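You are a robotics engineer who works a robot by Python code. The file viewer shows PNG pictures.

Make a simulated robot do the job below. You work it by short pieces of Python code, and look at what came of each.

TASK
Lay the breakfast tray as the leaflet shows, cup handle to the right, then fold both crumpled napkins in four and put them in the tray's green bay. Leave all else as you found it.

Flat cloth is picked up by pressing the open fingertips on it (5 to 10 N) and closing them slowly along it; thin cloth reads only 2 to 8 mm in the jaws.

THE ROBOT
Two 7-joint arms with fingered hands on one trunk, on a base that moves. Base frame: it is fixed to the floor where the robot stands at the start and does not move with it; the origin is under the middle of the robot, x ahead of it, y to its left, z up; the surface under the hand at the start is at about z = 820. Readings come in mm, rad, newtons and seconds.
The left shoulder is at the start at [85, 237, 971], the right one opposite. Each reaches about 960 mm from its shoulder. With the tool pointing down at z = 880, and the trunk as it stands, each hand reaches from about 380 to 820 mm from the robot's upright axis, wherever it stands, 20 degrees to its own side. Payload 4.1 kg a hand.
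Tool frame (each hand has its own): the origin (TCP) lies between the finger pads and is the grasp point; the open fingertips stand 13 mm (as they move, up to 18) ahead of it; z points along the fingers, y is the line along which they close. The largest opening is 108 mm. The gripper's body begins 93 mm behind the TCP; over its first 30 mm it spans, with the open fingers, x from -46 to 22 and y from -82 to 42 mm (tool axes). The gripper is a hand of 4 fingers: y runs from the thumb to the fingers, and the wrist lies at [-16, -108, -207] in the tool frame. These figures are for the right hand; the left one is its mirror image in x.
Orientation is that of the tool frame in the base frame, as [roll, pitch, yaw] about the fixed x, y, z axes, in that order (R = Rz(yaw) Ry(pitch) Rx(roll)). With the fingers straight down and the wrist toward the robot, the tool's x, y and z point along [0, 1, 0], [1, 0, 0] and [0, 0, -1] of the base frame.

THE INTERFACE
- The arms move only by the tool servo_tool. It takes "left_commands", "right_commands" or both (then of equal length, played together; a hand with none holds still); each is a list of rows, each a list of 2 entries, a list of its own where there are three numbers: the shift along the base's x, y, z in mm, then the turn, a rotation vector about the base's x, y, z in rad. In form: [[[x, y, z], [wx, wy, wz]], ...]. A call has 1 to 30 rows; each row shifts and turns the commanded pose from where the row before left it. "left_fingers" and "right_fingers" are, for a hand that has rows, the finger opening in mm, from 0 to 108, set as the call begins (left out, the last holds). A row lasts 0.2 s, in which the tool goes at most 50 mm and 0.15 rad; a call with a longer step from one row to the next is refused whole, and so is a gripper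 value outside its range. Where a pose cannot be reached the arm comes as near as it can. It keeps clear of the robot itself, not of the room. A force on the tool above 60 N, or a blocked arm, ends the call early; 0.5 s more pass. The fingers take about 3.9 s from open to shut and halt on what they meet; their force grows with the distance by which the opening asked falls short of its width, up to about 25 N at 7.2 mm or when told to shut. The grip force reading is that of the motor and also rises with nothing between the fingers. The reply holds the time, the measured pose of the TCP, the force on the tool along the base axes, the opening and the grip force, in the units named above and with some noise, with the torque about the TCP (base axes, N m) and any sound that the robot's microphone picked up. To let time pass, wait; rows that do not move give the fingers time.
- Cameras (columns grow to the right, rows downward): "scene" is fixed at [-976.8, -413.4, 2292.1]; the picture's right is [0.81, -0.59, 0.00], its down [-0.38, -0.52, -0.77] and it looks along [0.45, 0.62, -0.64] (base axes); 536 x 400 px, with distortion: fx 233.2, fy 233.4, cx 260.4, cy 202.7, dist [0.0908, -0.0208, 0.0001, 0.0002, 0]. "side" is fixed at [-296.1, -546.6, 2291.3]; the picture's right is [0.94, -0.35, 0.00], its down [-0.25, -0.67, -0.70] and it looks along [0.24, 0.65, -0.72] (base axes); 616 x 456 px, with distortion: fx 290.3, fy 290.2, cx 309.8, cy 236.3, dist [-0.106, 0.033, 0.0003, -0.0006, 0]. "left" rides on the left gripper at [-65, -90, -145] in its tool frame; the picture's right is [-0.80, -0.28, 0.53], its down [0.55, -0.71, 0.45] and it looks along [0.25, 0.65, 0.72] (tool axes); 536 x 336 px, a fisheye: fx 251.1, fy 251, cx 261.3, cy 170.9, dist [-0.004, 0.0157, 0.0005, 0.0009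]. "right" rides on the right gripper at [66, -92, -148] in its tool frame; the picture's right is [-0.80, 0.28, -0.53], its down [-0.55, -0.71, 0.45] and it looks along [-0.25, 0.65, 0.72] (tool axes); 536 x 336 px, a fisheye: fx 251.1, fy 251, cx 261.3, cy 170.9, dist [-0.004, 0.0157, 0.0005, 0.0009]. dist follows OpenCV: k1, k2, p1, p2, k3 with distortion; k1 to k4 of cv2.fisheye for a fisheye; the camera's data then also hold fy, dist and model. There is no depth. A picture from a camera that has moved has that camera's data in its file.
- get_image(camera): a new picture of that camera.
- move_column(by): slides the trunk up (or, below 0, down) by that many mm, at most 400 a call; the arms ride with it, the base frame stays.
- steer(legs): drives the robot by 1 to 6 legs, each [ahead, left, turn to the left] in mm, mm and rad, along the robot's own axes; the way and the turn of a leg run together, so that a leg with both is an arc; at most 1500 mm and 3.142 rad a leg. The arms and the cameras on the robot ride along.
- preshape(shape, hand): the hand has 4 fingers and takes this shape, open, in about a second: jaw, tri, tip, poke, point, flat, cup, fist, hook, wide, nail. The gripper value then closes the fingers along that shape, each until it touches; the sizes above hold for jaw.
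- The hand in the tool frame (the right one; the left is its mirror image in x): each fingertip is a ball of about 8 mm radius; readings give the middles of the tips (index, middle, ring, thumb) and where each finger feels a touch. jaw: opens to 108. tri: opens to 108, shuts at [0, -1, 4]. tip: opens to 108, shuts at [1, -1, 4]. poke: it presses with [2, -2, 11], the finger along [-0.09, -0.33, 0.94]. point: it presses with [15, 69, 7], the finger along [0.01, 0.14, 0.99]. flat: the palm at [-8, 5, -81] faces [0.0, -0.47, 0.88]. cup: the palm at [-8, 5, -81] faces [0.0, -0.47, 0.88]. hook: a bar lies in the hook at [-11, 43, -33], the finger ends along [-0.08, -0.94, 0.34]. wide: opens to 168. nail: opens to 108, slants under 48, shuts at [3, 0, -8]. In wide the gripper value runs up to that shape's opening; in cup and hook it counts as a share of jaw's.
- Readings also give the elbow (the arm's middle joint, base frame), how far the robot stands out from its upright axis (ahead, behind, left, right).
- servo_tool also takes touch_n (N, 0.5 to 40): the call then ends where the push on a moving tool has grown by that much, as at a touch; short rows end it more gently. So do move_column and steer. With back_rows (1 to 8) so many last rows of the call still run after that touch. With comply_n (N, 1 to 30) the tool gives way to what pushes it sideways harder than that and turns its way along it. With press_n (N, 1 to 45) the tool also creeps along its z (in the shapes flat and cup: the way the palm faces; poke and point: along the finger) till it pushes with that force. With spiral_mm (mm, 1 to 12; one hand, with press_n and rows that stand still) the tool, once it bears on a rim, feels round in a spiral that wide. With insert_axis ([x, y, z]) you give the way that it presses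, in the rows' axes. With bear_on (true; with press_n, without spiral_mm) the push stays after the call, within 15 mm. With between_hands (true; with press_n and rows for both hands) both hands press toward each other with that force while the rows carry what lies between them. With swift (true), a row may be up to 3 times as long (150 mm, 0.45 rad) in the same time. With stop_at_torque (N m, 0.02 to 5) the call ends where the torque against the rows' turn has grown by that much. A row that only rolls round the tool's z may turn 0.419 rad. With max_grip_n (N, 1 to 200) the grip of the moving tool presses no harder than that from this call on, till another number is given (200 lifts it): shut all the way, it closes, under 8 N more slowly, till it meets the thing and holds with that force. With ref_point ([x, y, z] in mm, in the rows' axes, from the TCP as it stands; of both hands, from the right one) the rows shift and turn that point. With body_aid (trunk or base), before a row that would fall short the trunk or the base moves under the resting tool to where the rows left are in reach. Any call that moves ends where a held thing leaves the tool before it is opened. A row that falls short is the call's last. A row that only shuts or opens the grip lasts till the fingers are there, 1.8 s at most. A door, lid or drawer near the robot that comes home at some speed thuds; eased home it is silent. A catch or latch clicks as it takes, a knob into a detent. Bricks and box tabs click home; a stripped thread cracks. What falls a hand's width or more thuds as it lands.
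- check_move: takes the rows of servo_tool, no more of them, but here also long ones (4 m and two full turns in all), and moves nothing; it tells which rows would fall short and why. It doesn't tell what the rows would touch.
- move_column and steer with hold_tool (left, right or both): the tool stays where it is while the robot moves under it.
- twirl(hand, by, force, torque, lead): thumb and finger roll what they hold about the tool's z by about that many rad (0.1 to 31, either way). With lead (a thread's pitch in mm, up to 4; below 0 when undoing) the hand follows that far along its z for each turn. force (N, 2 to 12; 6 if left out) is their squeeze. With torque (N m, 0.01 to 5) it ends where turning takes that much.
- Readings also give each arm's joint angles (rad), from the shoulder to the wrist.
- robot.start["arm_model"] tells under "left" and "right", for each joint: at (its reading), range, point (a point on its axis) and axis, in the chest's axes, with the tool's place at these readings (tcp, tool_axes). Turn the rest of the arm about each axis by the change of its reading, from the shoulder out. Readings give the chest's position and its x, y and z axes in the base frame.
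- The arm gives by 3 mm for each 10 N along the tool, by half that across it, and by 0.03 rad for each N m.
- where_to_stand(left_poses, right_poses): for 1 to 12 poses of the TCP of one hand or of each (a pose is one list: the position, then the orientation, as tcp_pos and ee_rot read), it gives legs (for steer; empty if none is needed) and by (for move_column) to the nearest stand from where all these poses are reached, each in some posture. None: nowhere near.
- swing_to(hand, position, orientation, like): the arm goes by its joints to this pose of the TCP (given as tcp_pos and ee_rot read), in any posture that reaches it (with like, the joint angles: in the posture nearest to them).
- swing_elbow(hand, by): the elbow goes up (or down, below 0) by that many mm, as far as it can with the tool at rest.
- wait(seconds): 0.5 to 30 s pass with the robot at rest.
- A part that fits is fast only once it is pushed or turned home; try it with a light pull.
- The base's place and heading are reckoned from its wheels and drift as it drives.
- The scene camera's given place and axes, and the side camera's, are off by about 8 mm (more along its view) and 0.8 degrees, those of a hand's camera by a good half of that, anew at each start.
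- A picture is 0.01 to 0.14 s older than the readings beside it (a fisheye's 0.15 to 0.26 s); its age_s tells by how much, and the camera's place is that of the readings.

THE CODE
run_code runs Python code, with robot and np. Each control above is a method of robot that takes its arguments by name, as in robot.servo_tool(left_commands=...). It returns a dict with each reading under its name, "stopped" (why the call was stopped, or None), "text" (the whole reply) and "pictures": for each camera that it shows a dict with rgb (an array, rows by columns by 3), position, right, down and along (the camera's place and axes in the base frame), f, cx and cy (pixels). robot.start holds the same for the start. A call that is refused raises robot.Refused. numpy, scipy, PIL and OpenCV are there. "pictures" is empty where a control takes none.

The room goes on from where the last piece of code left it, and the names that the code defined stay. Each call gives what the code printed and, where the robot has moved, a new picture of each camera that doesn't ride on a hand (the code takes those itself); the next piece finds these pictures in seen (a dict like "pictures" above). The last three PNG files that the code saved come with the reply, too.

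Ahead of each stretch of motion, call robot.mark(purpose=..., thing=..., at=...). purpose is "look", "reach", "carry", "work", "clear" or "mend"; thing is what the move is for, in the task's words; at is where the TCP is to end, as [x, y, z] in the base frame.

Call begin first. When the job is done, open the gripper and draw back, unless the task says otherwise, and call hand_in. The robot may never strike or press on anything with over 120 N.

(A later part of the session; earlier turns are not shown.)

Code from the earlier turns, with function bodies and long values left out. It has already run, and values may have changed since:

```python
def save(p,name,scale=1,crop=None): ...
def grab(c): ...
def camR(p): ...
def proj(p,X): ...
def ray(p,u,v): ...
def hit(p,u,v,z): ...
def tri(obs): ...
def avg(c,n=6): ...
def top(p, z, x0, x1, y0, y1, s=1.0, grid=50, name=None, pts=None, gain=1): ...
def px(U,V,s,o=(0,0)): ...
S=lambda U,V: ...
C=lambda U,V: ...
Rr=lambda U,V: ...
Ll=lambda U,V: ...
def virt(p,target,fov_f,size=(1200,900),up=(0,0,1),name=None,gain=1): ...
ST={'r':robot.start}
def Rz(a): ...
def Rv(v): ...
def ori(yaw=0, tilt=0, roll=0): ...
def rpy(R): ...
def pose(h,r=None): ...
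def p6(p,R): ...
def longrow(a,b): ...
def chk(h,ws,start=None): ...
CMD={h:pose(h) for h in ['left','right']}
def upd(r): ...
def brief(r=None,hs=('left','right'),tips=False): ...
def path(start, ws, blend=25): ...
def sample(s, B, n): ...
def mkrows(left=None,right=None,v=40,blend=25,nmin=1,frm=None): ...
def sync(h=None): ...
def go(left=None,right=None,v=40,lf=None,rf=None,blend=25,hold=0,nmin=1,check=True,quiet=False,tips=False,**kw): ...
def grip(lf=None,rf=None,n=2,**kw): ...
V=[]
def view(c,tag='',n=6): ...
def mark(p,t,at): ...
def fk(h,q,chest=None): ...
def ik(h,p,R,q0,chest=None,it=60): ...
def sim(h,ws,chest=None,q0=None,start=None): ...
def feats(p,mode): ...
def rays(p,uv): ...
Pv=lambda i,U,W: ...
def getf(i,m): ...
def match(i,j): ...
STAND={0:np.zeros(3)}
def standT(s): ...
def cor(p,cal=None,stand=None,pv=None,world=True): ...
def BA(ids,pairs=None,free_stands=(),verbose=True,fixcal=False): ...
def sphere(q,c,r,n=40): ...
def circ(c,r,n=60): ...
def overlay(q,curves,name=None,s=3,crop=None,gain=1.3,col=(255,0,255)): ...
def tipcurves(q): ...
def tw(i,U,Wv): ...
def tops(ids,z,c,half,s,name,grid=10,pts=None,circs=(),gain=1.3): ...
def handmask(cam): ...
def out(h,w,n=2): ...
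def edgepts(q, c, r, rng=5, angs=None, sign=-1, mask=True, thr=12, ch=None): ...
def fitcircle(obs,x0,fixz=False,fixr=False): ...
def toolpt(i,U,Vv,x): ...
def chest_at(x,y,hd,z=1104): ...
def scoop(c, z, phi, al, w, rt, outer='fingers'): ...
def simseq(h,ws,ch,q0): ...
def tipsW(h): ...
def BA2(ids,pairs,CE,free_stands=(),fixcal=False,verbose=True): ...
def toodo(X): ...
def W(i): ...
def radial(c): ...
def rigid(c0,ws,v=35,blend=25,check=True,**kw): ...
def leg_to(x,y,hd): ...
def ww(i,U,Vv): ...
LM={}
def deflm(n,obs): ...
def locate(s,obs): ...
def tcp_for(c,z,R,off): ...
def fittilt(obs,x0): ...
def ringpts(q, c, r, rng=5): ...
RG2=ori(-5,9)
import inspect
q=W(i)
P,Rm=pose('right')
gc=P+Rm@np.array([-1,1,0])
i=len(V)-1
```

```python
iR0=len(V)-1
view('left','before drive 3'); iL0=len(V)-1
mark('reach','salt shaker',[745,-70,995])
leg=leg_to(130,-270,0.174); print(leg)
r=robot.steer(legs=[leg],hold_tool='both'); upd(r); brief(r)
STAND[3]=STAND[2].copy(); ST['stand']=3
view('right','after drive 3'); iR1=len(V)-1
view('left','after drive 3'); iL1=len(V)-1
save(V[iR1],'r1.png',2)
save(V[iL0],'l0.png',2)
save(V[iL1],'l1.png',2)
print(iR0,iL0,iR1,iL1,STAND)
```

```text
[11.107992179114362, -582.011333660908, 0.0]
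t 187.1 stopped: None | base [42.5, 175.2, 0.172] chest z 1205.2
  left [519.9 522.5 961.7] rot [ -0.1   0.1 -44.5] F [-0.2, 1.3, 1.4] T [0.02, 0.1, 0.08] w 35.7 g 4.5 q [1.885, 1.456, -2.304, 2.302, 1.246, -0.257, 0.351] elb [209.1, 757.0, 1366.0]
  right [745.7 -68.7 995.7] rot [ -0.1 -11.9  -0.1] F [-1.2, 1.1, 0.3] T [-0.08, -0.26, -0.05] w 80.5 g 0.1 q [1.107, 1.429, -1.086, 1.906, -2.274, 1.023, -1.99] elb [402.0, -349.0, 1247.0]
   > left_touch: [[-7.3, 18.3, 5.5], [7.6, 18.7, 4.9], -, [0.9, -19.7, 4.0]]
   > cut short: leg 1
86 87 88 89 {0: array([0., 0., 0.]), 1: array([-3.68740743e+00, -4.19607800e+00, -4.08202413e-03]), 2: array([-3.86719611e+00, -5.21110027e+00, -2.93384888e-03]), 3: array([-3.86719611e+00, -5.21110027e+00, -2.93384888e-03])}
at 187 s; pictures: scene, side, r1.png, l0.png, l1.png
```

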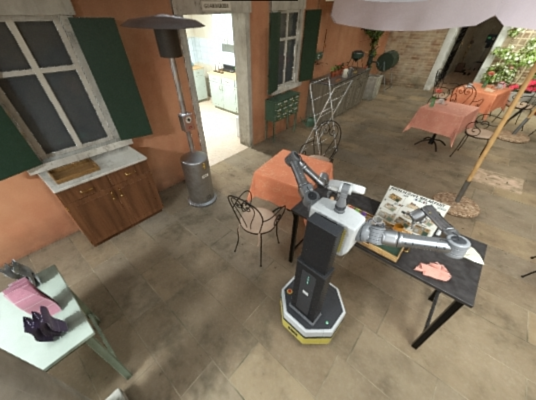

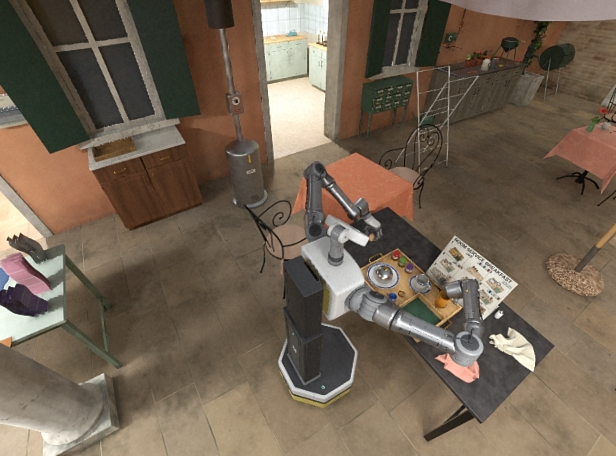

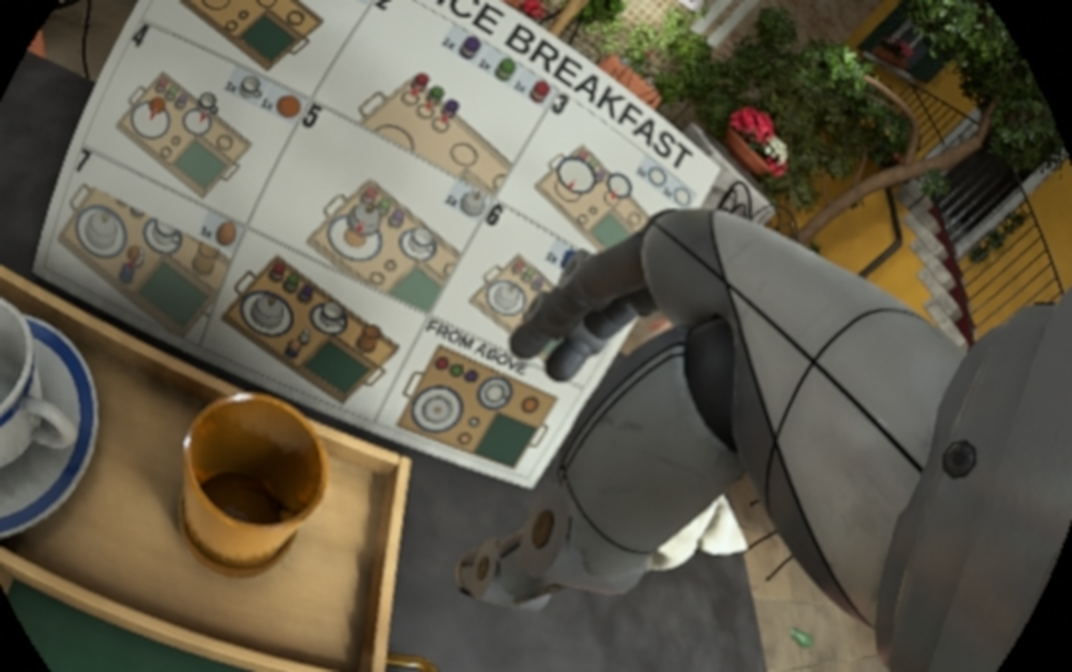

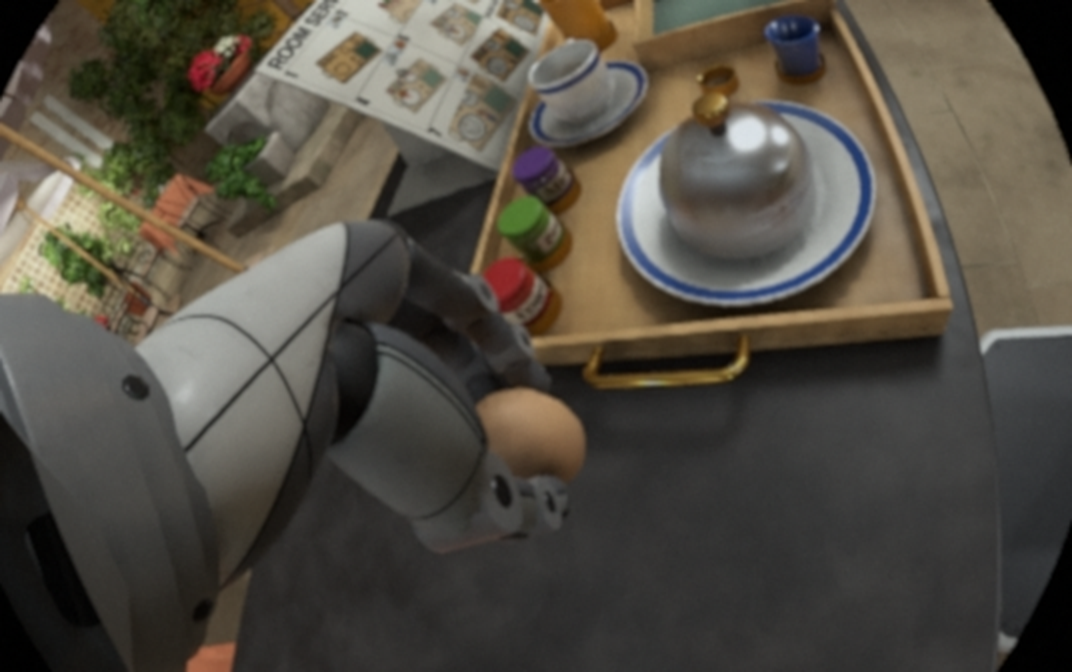

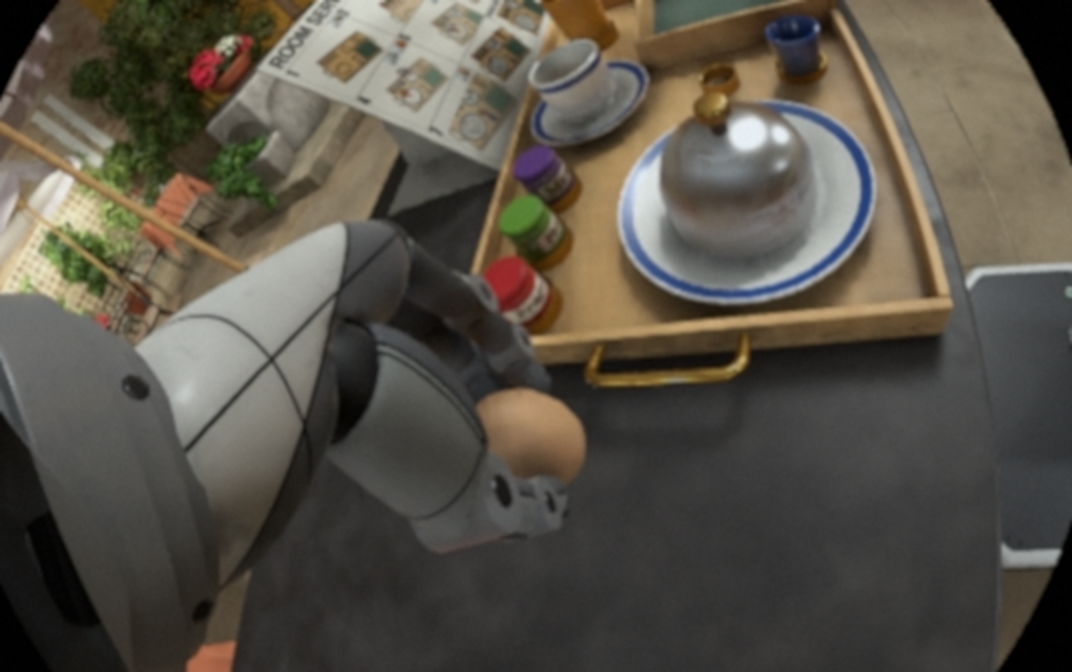

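```python
print(r['text'])
am=robot.start['arm_model']
print([j['range'] for j in am['left']['joints']] if 'joints' in am['left'] else am['left'])
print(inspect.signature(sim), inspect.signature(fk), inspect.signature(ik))
```

```text
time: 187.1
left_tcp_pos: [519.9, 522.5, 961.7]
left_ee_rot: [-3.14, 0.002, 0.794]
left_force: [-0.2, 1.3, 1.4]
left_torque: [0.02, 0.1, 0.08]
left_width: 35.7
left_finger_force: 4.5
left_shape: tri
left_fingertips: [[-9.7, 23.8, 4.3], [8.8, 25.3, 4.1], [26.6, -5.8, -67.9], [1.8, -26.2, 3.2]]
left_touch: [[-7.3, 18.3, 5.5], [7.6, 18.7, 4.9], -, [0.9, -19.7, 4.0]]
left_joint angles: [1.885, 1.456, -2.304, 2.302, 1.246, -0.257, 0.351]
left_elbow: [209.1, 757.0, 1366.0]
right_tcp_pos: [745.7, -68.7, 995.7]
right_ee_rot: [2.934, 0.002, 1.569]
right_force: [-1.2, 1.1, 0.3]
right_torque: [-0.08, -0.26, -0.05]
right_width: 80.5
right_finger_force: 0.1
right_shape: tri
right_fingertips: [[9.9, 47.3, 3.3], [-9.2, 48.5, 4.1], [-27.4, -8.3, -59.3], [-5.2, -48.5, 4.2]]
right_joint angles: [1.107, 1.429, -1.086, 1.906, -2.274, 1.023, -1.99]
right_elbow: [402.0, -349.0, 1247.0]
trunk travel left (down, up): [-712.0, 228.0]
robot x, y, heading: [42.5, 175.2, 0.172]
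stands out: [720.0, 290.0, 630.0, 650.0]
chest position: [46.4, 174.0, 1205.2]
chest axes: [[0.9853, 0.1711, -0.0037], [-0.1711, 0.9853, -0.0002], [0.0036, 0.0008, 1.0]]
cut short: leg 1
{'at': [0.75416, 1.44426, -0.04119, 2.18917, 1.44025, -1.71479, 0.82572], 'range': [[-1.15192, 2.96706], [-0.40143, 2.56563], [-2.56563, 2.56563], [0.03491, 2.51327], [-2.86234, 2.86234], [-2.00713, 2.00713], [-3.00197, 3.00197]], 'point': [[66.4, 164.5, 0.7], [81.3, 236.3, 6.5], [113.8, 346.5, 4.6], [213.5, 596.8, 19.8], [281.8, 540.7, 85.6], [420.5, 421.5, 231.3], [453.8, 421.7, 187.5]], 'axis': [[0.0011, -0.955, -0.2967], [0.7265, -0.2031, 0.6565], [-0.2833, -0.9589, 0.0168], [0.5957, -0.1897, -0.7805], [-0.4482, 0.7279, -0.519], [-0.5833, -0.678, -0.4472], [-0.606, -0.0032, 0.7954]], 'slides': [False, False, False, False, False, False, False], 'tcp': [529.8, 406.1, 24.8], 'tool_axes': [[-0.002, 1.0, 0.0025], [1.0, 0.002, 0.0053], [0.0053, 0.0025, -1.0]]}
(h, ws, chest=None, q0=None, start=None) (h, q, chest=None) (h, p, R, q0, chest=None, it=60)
at 187 s; pictures: none, as the robot has not moved
```

```python
sync('left'); sync('right')
print(chk('left',[(np.array([490,470,975.]),ori(45))]))
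print(sim('left',[(np.array([490,470,975.]),ori(45))]))
print(robot.where_to_stand(left_poses=[[[490,470,975],[np.pi,0,np.pi/2+np.radians(45)]]]))
```

```text
left hand would fall short: row 1 (row 1: joint 3, 4 at its end (1 is at the shoulder); short by 25.0 mm and 0.576 rad; another posture of the arm reaches the last pose; with body_aid the robot looks for a place from which the rows are in reach)
left fingertips at the last pose, as now bent (base frame): [[514.0, 479.0, 971.0], [501.0, 493.0, 971.0], [467.0, 484.0, 1043.0], [470.0, 452.0, 972.0]]
left [490. 470. 975.] err 45.1 q [ 1.89  1.08 -2.18  2.49  0.88 -1.42  2.61] elbow [ 331.  679. 1379.] wrist [ 432.  417. 1182.]
[ 1.89337377  1.08483028 -2.18407212  2.49327     0.87533288 -1.41901281
  2.60502573]
Traceback (most recent call last):
  File "code79", line 5, in <module>
    print(robot.where_to_stand(left_poses=[[[490,470,975],[np.pi,0,np.pi/2+np.radians(45)]]]))
          ~~~~~~~~~~~~~~~~~~~~^^^^^^^^^^^^^^^^^^^^^^^^^^^^^^^^^^^^^^^^^^^^^^^^^^^^^^^^^^^^^^^
Refused: a pose must be a list of 6 entries
at 187 s; pictures: scene, side
```

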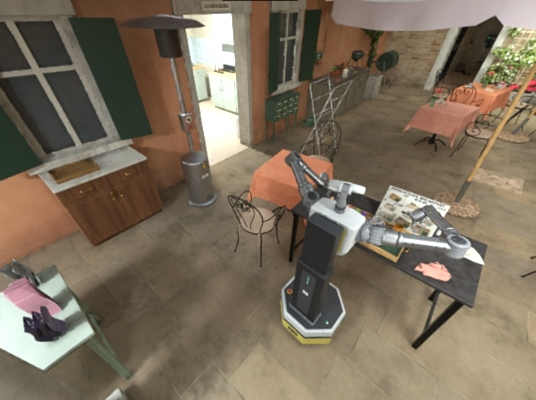

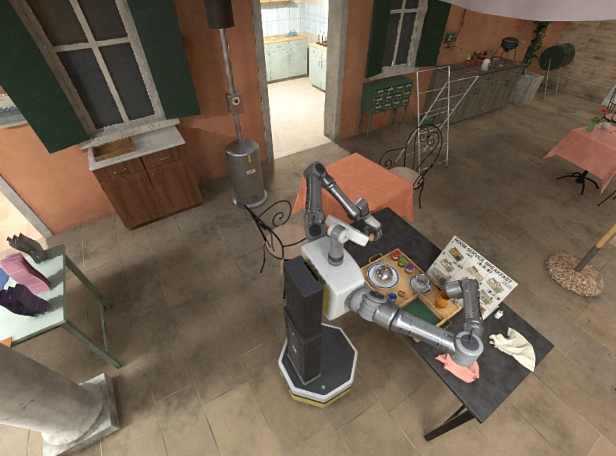

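```python
def chk2(h,ws):
    p0,R0=CMD[h]
    rows=[]
    from scipy.spatial.transform import Rotation as Ro
    for P,Rr in ws:
        rows.append([list(map(float,P-p0)),list(map(float,Ro.from_matrix(Rr@R0.T).as_rotvec()))]); p0,R0=P,Rr
    rr=robot.check_move(**{h+'_commands':rows})
    return rr['text'].split('\n')[0]
for yw in (-45,-20,0,20,45):
    for P in ([520,522,962.],[545,560,965.]):
        P=np.array(P)
        print(yw,P,chk2('left',[(P,ori(yw)),(P+[-30,150,0],ori(yw)),(P+[-60,300,0],ori(yw)),(P+[-87,445,0],ori(yw))]))
P=CMD['right'][0]
print(chk2('right',[(P+[-30,150,0],ori(0,12)),(P+[-60,300,0],ori(0,12)),(P+[-87,445,0],ori(0,12))]))
```

```text
-45 [520. 522. 962.] every row is in reach
-45 [545. 560. 965.] left hand would fall short: row 4 (row 4: the arm is stretched; short by 15.0 mm and 0.0 rad; no clear posture reaches the last pose from here; it does with the base 71.0 mm ahead and 71.0 to the left; it does with the tool turned by [0.524, 0.0, 0.0] rad about the base axes; with body_aid the robot looks for a place from which the rows are in reach)
-20 [520. 522. 962.] every row is in reach
-20 [545. 560. 965.] every row is in reach
0 [520. 522. 962.] every row is in reach
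0 [545. 560. 965.] every row is in reach
20 [520. 522. 962.] every row is in reach
20 [545. 560. 965.] every row is in reach
45 [520. 522. 962.] every row is in reach
45 [545. 560. 965.] every row is in reach
every row is in reach
at 187 s; pictures: scene, side
```

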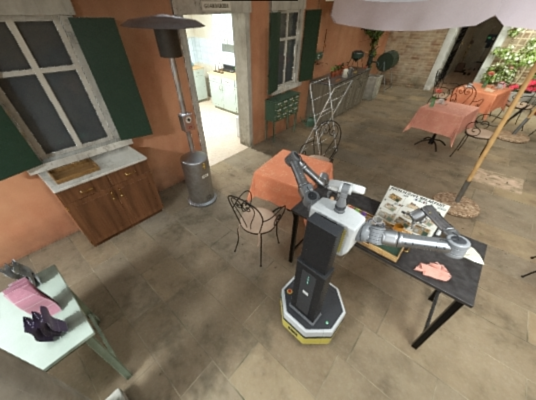

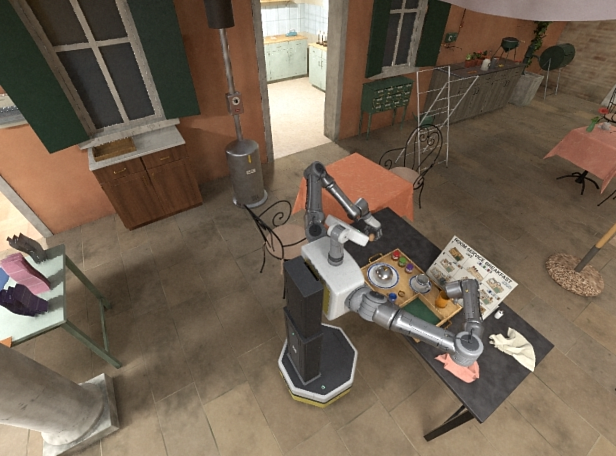

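```python
mark('carry','egg',[520,522,965])
r=go(left=[(np.array([522,522,966.]),ori(25))],v=30)
mark('reach','salt shaker',[745,-70,995])
leg=leg_to(130,-270,0.174); print(leg)
r=robot.steer(legs=[leg],hold_tool='both'); upd(r); brief(r)
view('right','after drive 3b'); iR2=len(V)-1
view('left','after drive 3b'); iL2=len(V)-1
save(V[iR2],'r1.png',2)
save(V[iL2],'l1.png',2)
print(iR2,iL2)
```

```text
t 190.8 stopped: None | base [42.5, 175.3, 0.172] chest z 1206.1
  left [522.6 521.6 966.2] rot [ 0.2  0.  24.9] F [-0.4, 2.0, -1.2] T [-0.3, 0.04, -0.25] w 34.0 g 3.6 q [1.482, 1.361, -1.831, 2.496, 0.635, -1.29, 1.969] elb [247.0, 764.0, 1294.0]
   > left_touch: [[-6.4, 17.8, 5.7], [8.4, 18.2, 4.9], -, [1.7, -19.7, 3.8]]
   > left joints allow a turn about the tool's z of: [1.047, -1.222]
  err left [ 0.6 -0.4  0.2] [ 0.003  0.002 -0.002]
[9.5406685820837, -453.715091541451, 0.0020000000000000018]
t 201.0 stopped: None | base [124.8, -274.6, 0.171] chest z 1205.7
  left [520.5 519.9 964.8] rot [ 0.1  0.1 24.8] F [0.1, 1.5, 2.3] T [-0.25, 0.21, -0.04] w 32.9 g 3.8 q [1.415, 1.88, -1.953, 1.723, 1.449, -0.412, 0.55] elb [137.0, 340.0, 1322.0]
  right [742.6 -71.5 995.7] rot [ -0.1 -11.9  -0.1] F [-0.6, -1.0, -1.5] T [0.36, -0.31, 0.23] w 80.5 g 0.1 q [1.459, 0.347, -1.15, 1.583, -2.525, 1.719, -1.592] elb [633.0, -422.0, 1193.0]
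   > left_touch: [[-6.9, 18.5, 6.3], [7.7, 19.1, 4.7], -, [1.1, -20.5, 4.1]]
90 91
at 201 s; pictures: scene, side, r1.png, l1.png
```

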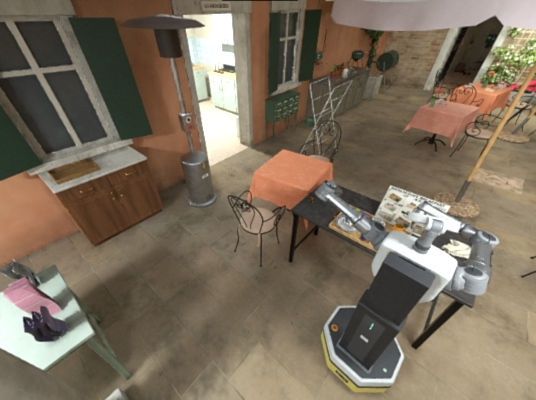

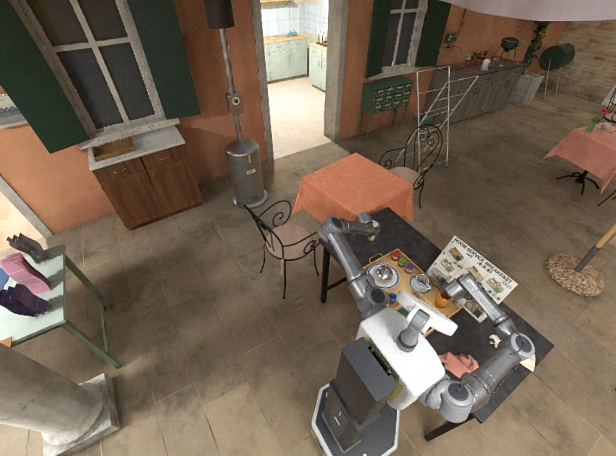

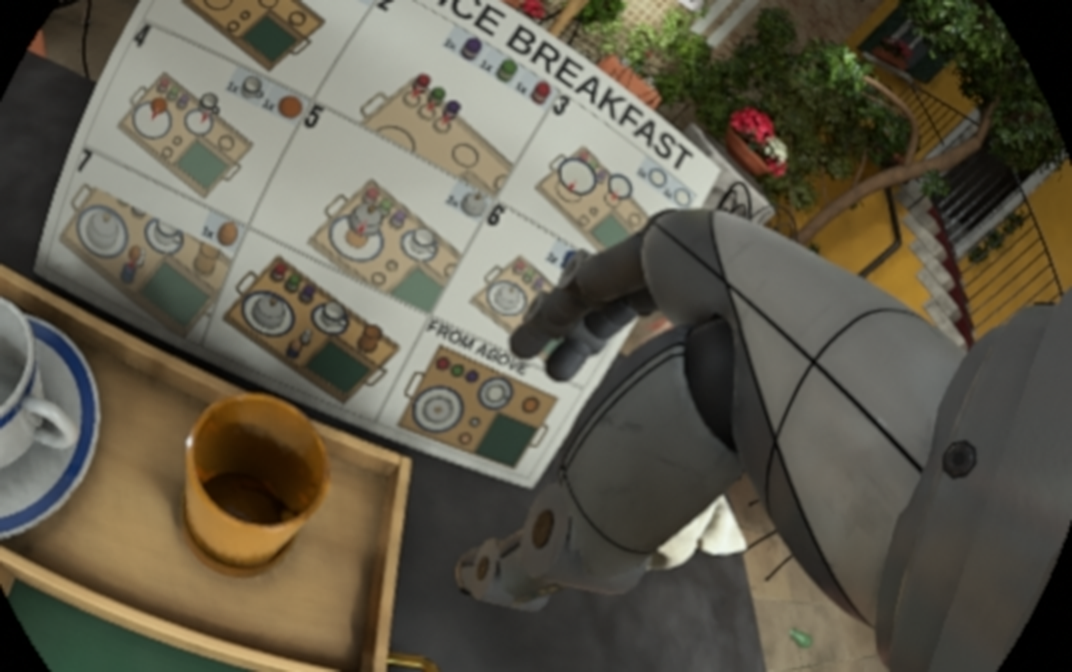

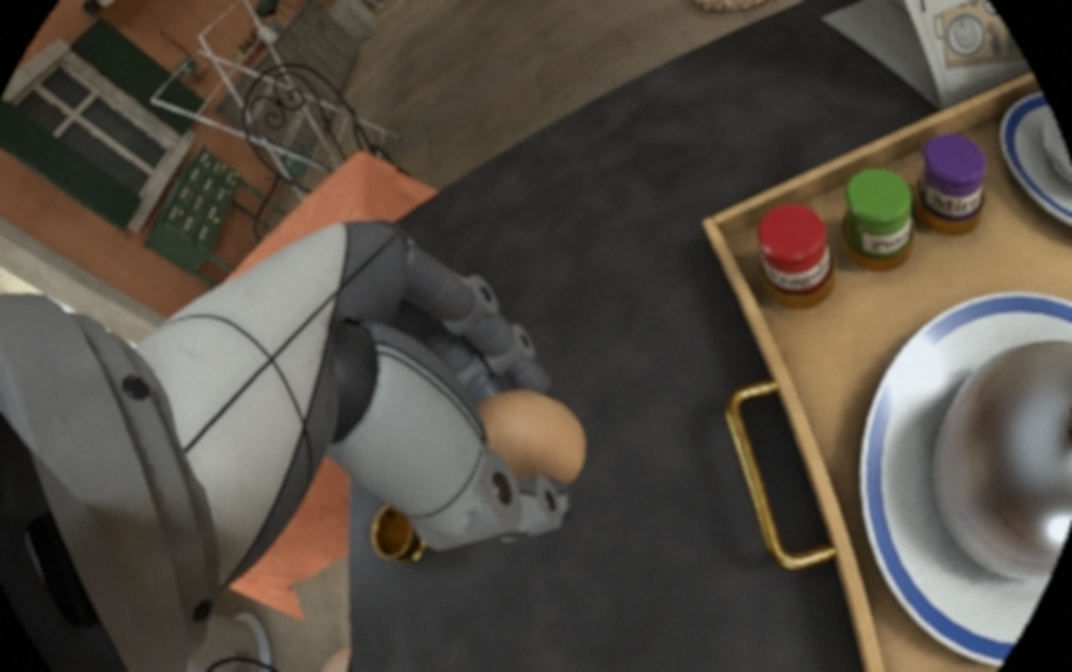

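```python
import cv2
print({k:np.round(v,1) for k,v in LM.items()})
def g8(i): return cv2.cvtColor(np.clip(V[i]['rgb'],0,255).astype(np.uint8),cv2.COLOR_RGB2GRAY)
pts=np.array([[407,457],[533,486],[36,272],[250,570],[60,420],[370,650]],np.float32)/2-0.25
zs=[851,822,822,835,870,851]
p1,st,_=cv2.calcOpticalFlowPyrLK(g8(86),g8(90),pts.reshape(-1,1,2),None,winSize=(15,15),maxLevel=1)
for a0,a1,z in zip(pts,p1.reshape(-1,2),zs):
    h0=hit(W(86),*a0,z); h1=hit(W(90),*a1,z)
    print(np.round(h0,1),np.round(h1-h0,1))
print('FL',np.round(hit(W(91),706/2-.25,221/2-.25,851),1), toodo(LM['FL']))
print('BL',np.round(hit(W(91),940/2-.25,108/2-.25,821),1), toodo(LM['BL']))
```

```text
{'FL': array([702.3, 452.4, 850.5]), 'BL': array([776.7, 227.3, 822.8]), 'sring': array([678.9, 156.6, 831.3]), 'shring': array([540. , 142.8, 844.1]), 'ering': array([461.2, 126.4, 837.5]), 'bay': array([628. ,  96.9, 867. ]), 'pring': array([498. , 293.9, 832. ])}
[816.7 -66.  851. ] [-2.5 -2.4  0. ]
[ 873.4 -180.5  822. ] [-0.8 -2.6  0. ]
[782. 230. 822.] [-2.2 -3.6  0. ]
[703.9 -11.6 835. ] [ 0.  -6.3  0. ]
[701.2 111.1 870. ] [-2.4 -3.1  0. ]
[689.8 -86.4 851. ] [-1.8 -3.1  0. ]
FL [698.6 452.6 851. ] [704.79638104 457.94071203 850.54721184]
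BL [779.7 231.7 821. ] [779.92587924 233.03165444 822.78404792]
at 201 s; pictures: none, as the robot has not moved
```

```python
STAND[3]=STAND[2]+np.array([2.6,3.4,0])
for k in LM: print(k,np.round(toodo(LM[k]),1))
sync('left'); sync('right')
for yw,tl in [(0,20),(5,25),(10,25),(-10,25),(-20,25),(0,30),(10,15)]:
    print(yw,tl,chk2('right',[(np.array([860,-250,985.]),ori(yw,tl)),(np.array([985,-195,930.]),ori(yw,tl)),(np.array([992,-192,868.]),ori(yw,tl))]))
save(V[26],'s26.png',5,(440,280,570,400))
```

```text
FL [702.2 454.5 850.5]
BL [777.3 229.6 822.8]
sring [679.7 158.6 831.3]
shring [540.9 144.5 844.1]
ering [462.1 127.8 837.5]
bay [628.9  98.8 867. ]
pring [498.4 295.4 832. ]
0 20 every row is in reach
5 25 every row is in reach
10 25 every row is in reach
-10 25 every row is in reach
-20 25 every row is in reach
0 30 every row is in reach
10 15 every row is in reach
at 201 s; pictures: scene, side, s26.png
```

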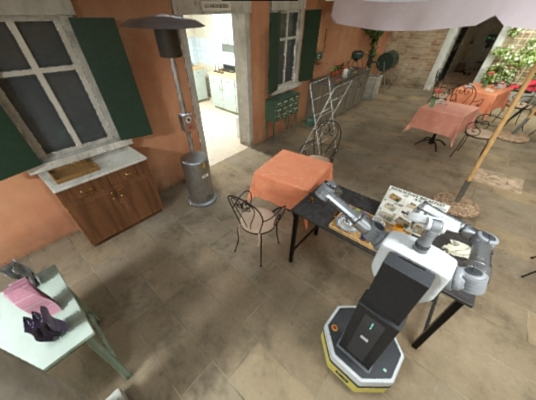

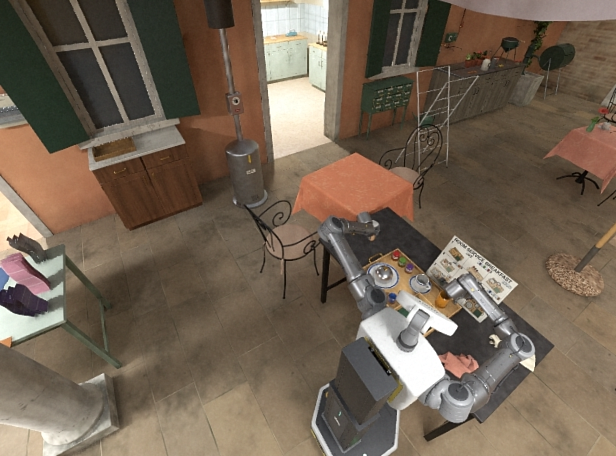

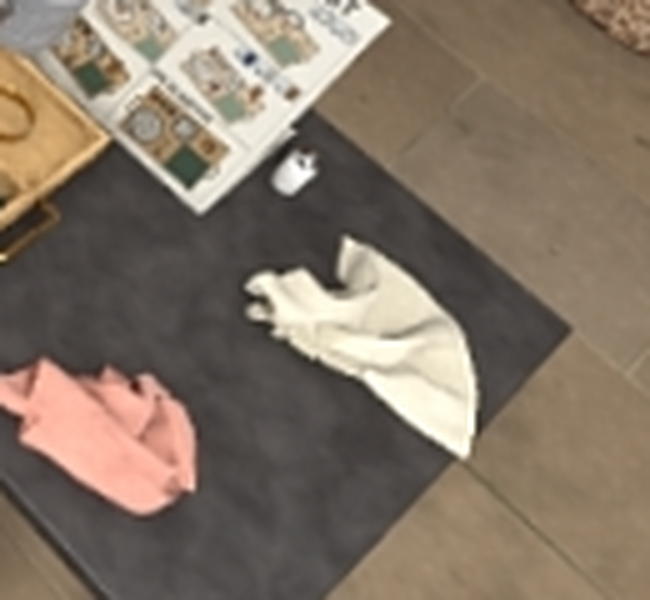

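```python
mark('reach','salt shaker',[992,-192,868])
r=go(right=[(np.array([820,-215,990.]),ori(3,18)),(np.array([900,-260,960.]),ori(5,22))],v=40,rf=62)
view('right','shaker approach'); i=len(V)-1; print(i)
save(V[i],'r1.png',2.5)
```

```text
t 204.1 stopped: None | base [124.8, -274.6, 0.171] chest z 1206.3
  right [ 900.  -261.9  959.9] rot [  0.1 -21.8   4.6] F [-1.2, 2.2, -3.2] T [-0.08, -0.36, -0.16] w 61.3 g 0.0 q [1.33, 0.808, -1.279, 1.632, -2.649, 1.185, -1.705] elb [622.0, -604.0, 1199.0]
   > left_touch: [[-7.5, 17.4, 5.3], [8.3, 19.6, 5.1], -, [1.0, -19.7, 4.2]]
   > right joints allow a turn about the tool's z of: [5.76, -0.873]
  err right [ 0.  -1.9 -0.1] [ 0.002  0.004 -0.006]
92
at 204 s; pictures: scene, side, r1.png
```

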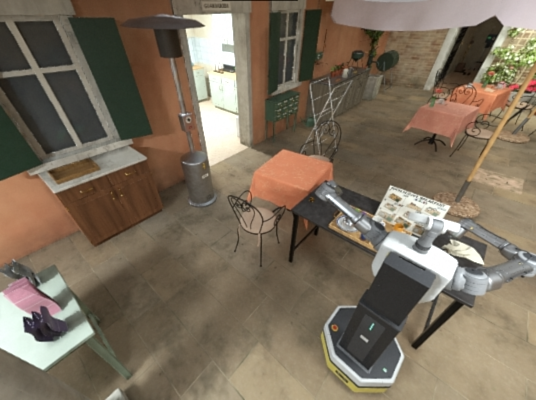

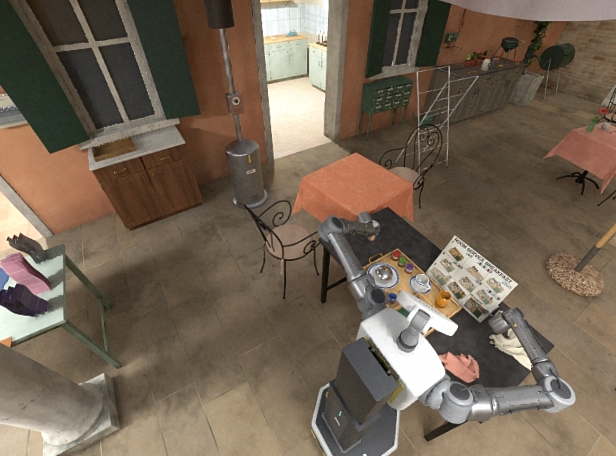

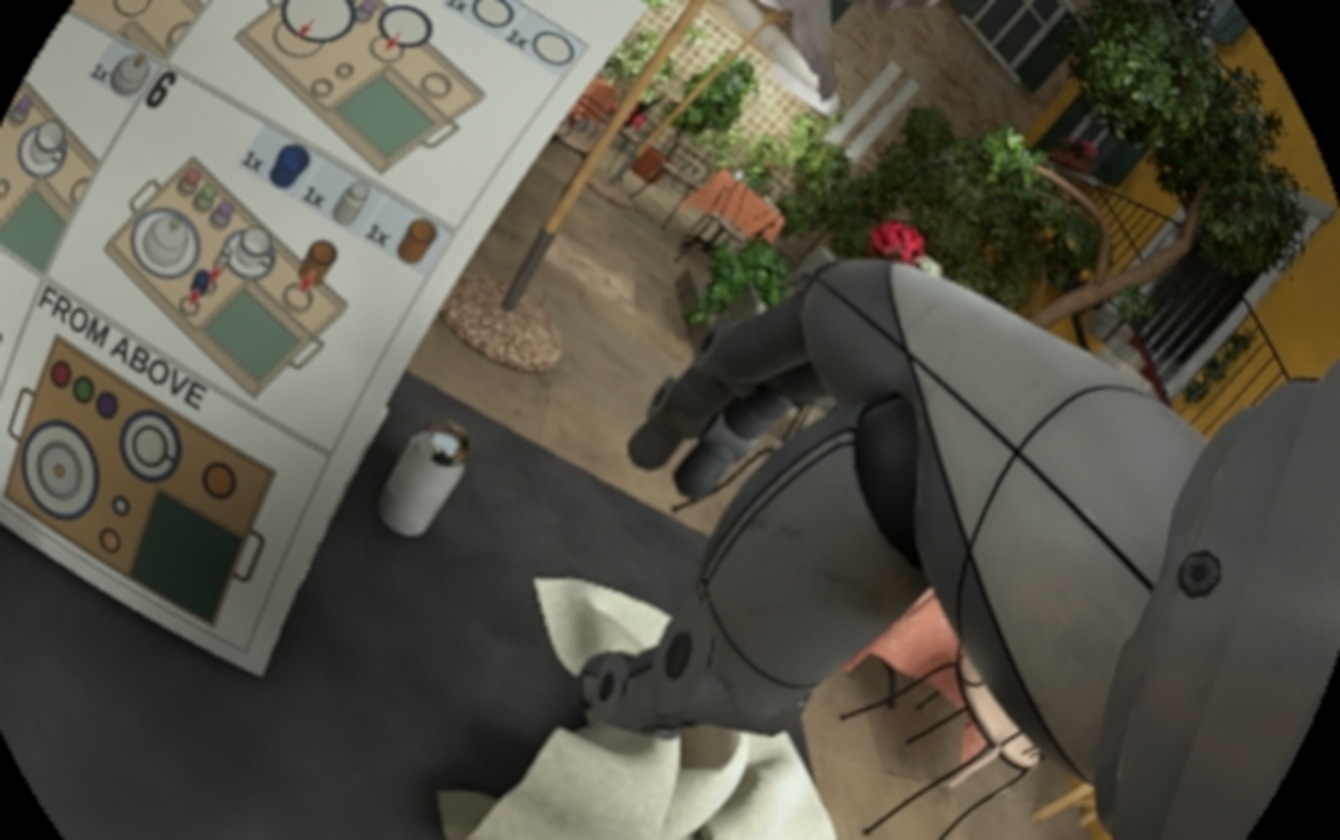

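```python
q=W(92)
print('foot near',np.round(hit(q,*px(400,533,2.5),820),1),'left',np.round(hit(q,*px(380,503,2.5),820),1),'right',np.round(hit(q,*px(426,528,2.5),820),1))
print('BR',np.round(hit(q,*px(263,677,2.5),821),1), 'stand foot',np.round(hit(q,*px(387,410,2.5),820),1))
c0=hit(q,*px(405,510,2.5),820); print(c0)
overlay(q,[circ(np.array([c0[0],c0[1],820]),15),circ(np.array([c0[0],c0[1],868]),15),circ(np.array([c0[0],c0[1],880]),11)],name='o.png',s=8,crop=(130,150,210,230),gain=1.5)
save(V[92],'r1.png',8,(130,150,210,230))
```

```text
foot near [ 981.2 -191.3  820. ] left [ 990.1 -173.3  820. ] right [ 995.3 -200.7  820. ]
BR [ 869.8 -180.9  821. ] stand foot [1055.8 -138.5  820. ]
[ 996.98211696 -185.96586751  820.        ]
at 204 s; pictures: o.png, r1.png
```

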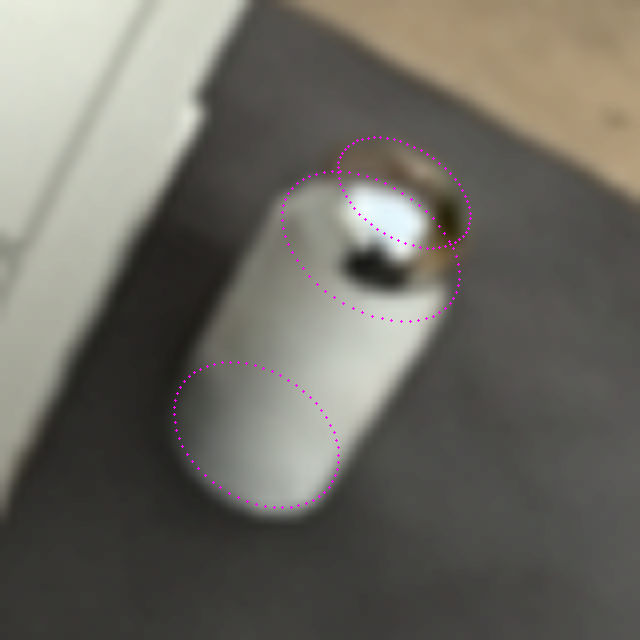

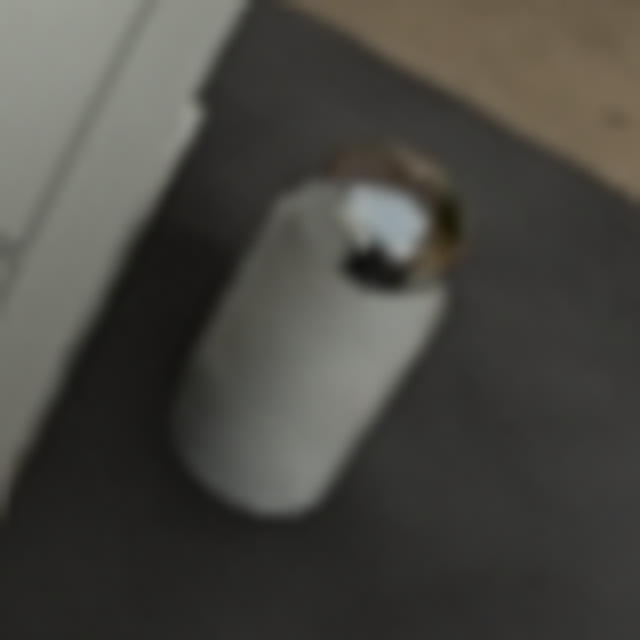

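```python
print(ori(5,10,5)[:,2], ori(5,10,-5)[:,2])
sg=1 if ori(5,10,5)[1,2]>ori(5,10,-5)[1,2] else -1
for tl in (4,8,12):
    Rg=ori(5,tl,5*sg); Rp=ori(55,tl,5*sg)
    print(tl,chk2('right',[(np.array([985,-195,920.]),Rg),(np.array([994,-187,862.]),Rg),(np.array([985,-200,930.]),Rg),(np.array([800,-200,980.]),ori(15,tl,5*sg)),(np.array([541,144,950.]),Rp),(np.array([541,144,870.]),Rp)]))
```

```text
[ 0.164733    0.10190093 -0.98106026] [ 0.17992525 -0.07174724 -0.98106026]
4 every row is in reach
8 every row is in reach
12 every row is in reach
at 204 s; pictures: scene, side
```

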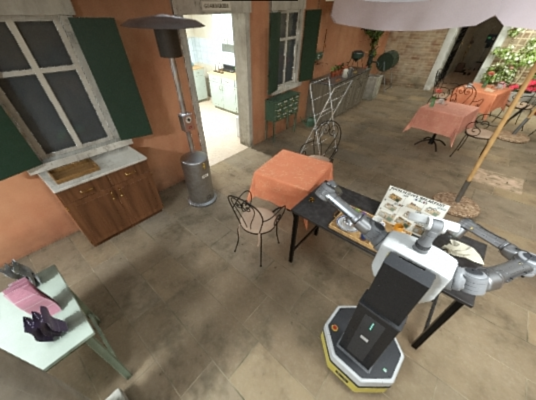

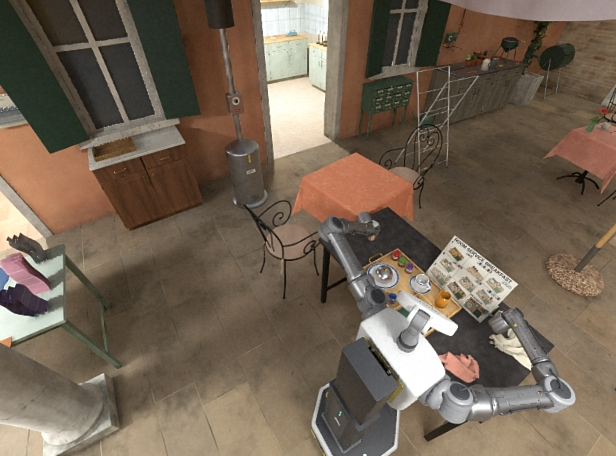

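```python
RS=ori(5,8,7)
r=go(right=[(np.array([975,-210,930.]),RS),(np.array([992,-191,905.]),RS)],v=25,rf=56,tips=True)
view('right','above shaker'); i=len(V)-1; print(i)
q=W(i); c0=np.array([994,-186.])
overlay(q,[circ(np.array([*c0,820]),14.5),circ(np.array([*c0,868]),14.5),circ(np.array([*c0,878]),11)],name='o.png',s=4,crop=(120,100,360,300),gain=1.5)
```

```text
t 206.3 stopped: None | base [124.8, -274.6, 0.171] chest z 1206.3
  right [ 992.1 -193.1  904.3] rot [ 6.8 -8.   5. ] F [-1.7, 0.9, -1.1] T [-0.15, -0.41, 0.04] w 55.4 g 0.0 q [1.342, 0.487, -1.22, 0.819, -2.206, 0.815, -2.218] elb [636.0, -488.0, 1163.0]
    tips [[8.6, 36.0, 4.0], [-8.6, 36.1, 5.1], [-27.4, -8.3, -59.3], [-2.7, -35.8, 2.3]]
   > left_touch: [[-6.5, 18.7, 4.9], [8.1, 19.2, 5.3], -, [1.2, -20.1, 4.3]]
   > right joints allow a turn about the tool's z of: [0.873, -0.349]
  err right [ 0.1 -2.1 -0.7] [-0.003 -0.    -0.   ]
93
at 206 s; pictures: scene, side, o.png
```

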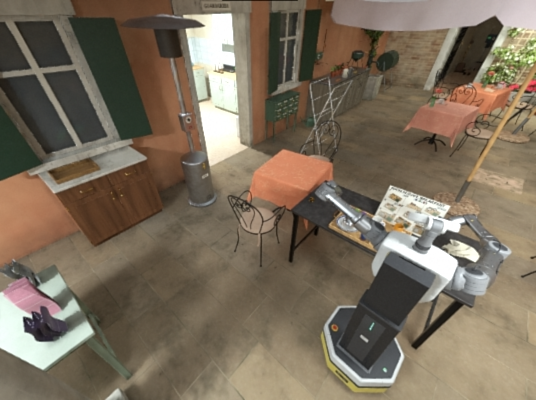

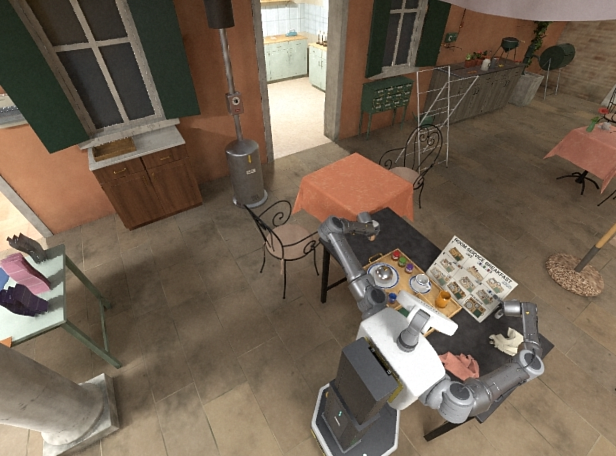

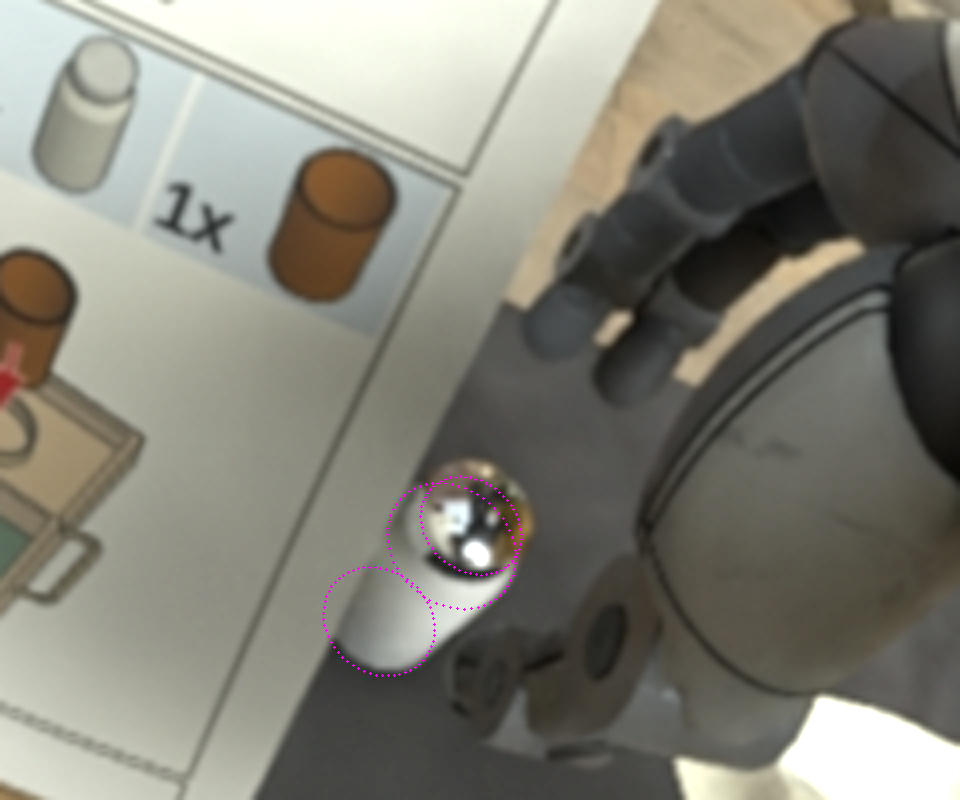

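```python
r=go(right=[(np.array([994.,-185.5,885.]),RS),(np.array([994.,-185.,862.5]),RS)],v=12,touch_n=12)
r=grip(rf=0,n=3,max_grip_n=8,tips=True)
view('right','shaker gripped'); i=len(V)-1; print(i)
q=W(i); c0=np.array([994.5,-186.])
overlay(q,[circ(np.array([*c0,820]),14.5),circ(np.array([*c0,868]),14.5),circ(np.array([*c0,878]),11)],name='o.png',s=4,crop=(120,100,360,300),gain=1.5)
```

```text
t 209.4 stopped: None | base [124.8, -274.6, 0.171] chest z 1206.3
  right [ 994.  -186.8  861.6] rot [ 6.8 -8.   5. ] F [-0.6, 1.9, -1.6] T [0.02, -0.39, -0.03] w 55.4 g 0.1 q [1.306, 0.421, -1.232, 0.716, -2.225, 0.738, -2.232] elb [631.0, -468.0, 1140.0]
   > left_touch: [[-7.3, 17.9, 5.2], [8.3, 18.8, 4.8], -, [1.4, -19.5, 3.4]]
   > right joints allow a turn about the tool's z of: [0.698, -0.349]
  err right [ 0.  -1.8 -0.9] [-0.003 -0.    -0.   ]
t 211.9 stopped: None | base [124.8, -274.6, 0.171] chest z 1206.3
  right [ 994.1 -186.9  861.5] rot [ 6.8 -8.   5. ] F [-0.5, 2.0, -1.8] T [-0.01, -0.39, -0.05] w 24.1 g 7.7 q [1.306, 0.419, -1.232, 0.714, -2.224, 0.738, -2.232] elb [631.0, -468.0, 1140.0]
    tips [[8.7, 17.1, 3.8], [-9.5, 17.3, 4.1], [-26.4, -5.6, -67.9], [-0.9, -22.1, 3.5]]
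   > left_mean force: [-1.31, 1.34, 3.6]
   > left_touch: [[-6.9, 18.1, 4.5], [7.7, 19.2, 5.2], -, [0.5, -20.2, 4.3]]
   > right_mean force: [-0.56, 1.92, -1.56]
   > right_touch: [[7.0, 11.9, 3.3], [-5.9, 11.9, 4.3], -, [-1.6, -16.2, 3.6]]
   > right joints allow a turn about the tool's z of: [0.698, -0.349]
94
at 212 s; pictures: scene, side, o.png
```

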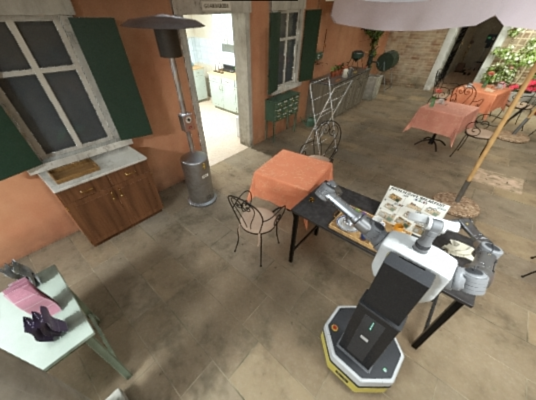

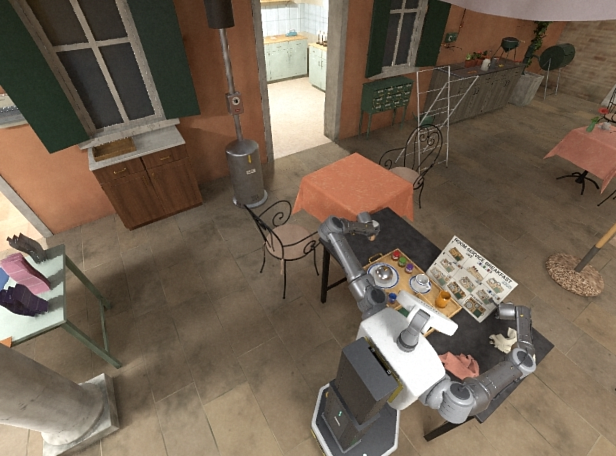

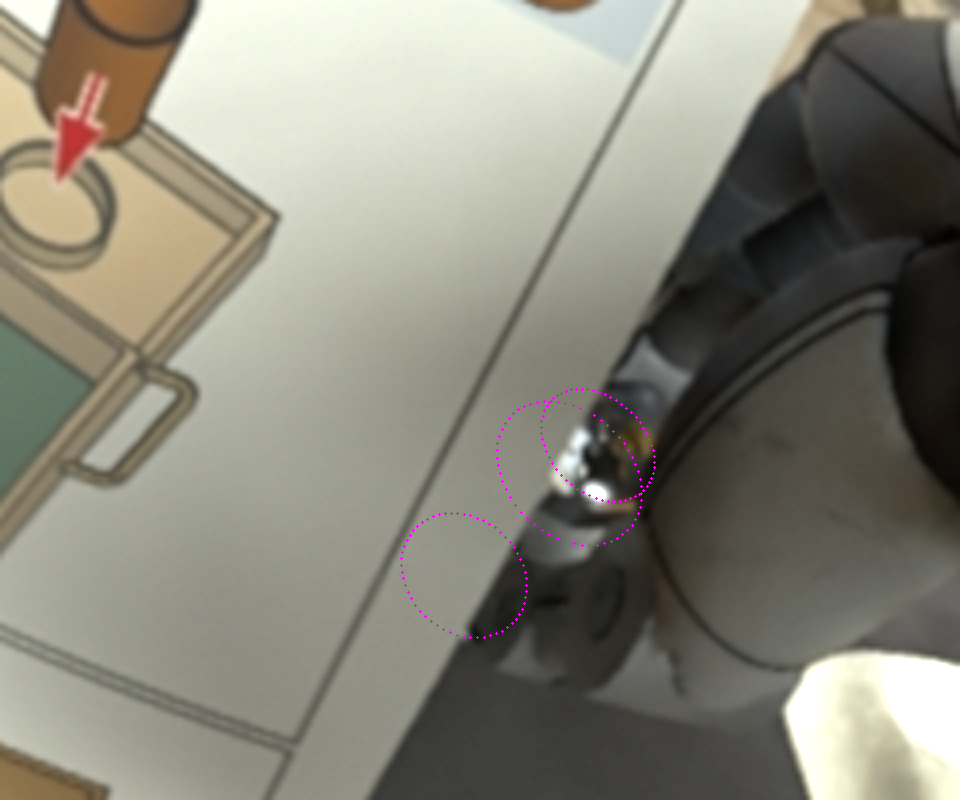

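```python
SHC=np.array([0.3,-1.6,3.7])  # shaker axis point in tool frame
P0,R0=pose('right'); shc0=P0+R0@SHC; print(shc0)
mark('carry','salt shaker',[541,145,871])
RP=ori(55,8,7)
tgt=np.array([541.,144.5,shc0[2]+9.5])-RP@SHC; print(tgt)
r=go(right=[(np.array([992.,-192,895.]),RS),(np.array([900,-245,960.]),RS),(np.array([700,-110,975.]),ori(25,8,7)),(np.array([560,110,955.]),RP),(np.array([tgt[0],tgt[1],905.]),RP)],v=40,tips=True)
view('right','shaker above ring'); i=len(V)-1; print(i)
q=W(i); P,Rm=pose('right'); c=P+Rm@SHC; print(c)
overlay(q,[circ(np.array([541,144.5,846]),16),circ(c-[0,0,shc0[2]-820],14.5)],name='o.png',s=5,crop=(130,130,330,300),gain=1.3)
save(V[i],'r1.png',2)
```

```text
[ 992.96145491 -186.25935231  857.67465222]
[542.23183653 144.95396041 870.9978052 ]
t 216.8 stopped: None | base [124.8, -274.6, 0.171] chest z 1206.0
  right [541.4 142.4 904.5] rot [ 7. -8. 55.] F [-0.7, 1.1, -0.6] T [-0.19, -0.22, 0.02] w 21.8 g 8.1 q [1.457, 0.021, -1.328, 1.379, -2.354, 0.946, -2.059] elb [589.0, -311.0, 1154.0]
    tips [[8.7, 17.1, 3.8], [-8.8, 17.5, 3.9], [-26.9, -4.8, -71.1], [-0.9, -22.1, 3.5]]
   > left_touch: [[-6.6, 18.8, 4.5], [8.1, 19.5, 5.2], -, [1.3, -20.5, 3.8]]
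   > right_touch: [[6.9, 11.9, 4.9], [-6.6, 12.9, 3.7], -, [-0.9, -16.3, 3.9]]
   > right joints allow a turn about the tool's z of: [0.873, -0.524]
  err right [-0.8 -2.6 -0.5] [-0.  0.  0.]
95
[540.16803711 141.94563138 900.67693623]
at 217 s; pictures: scene, side, o.png, r1.png
```

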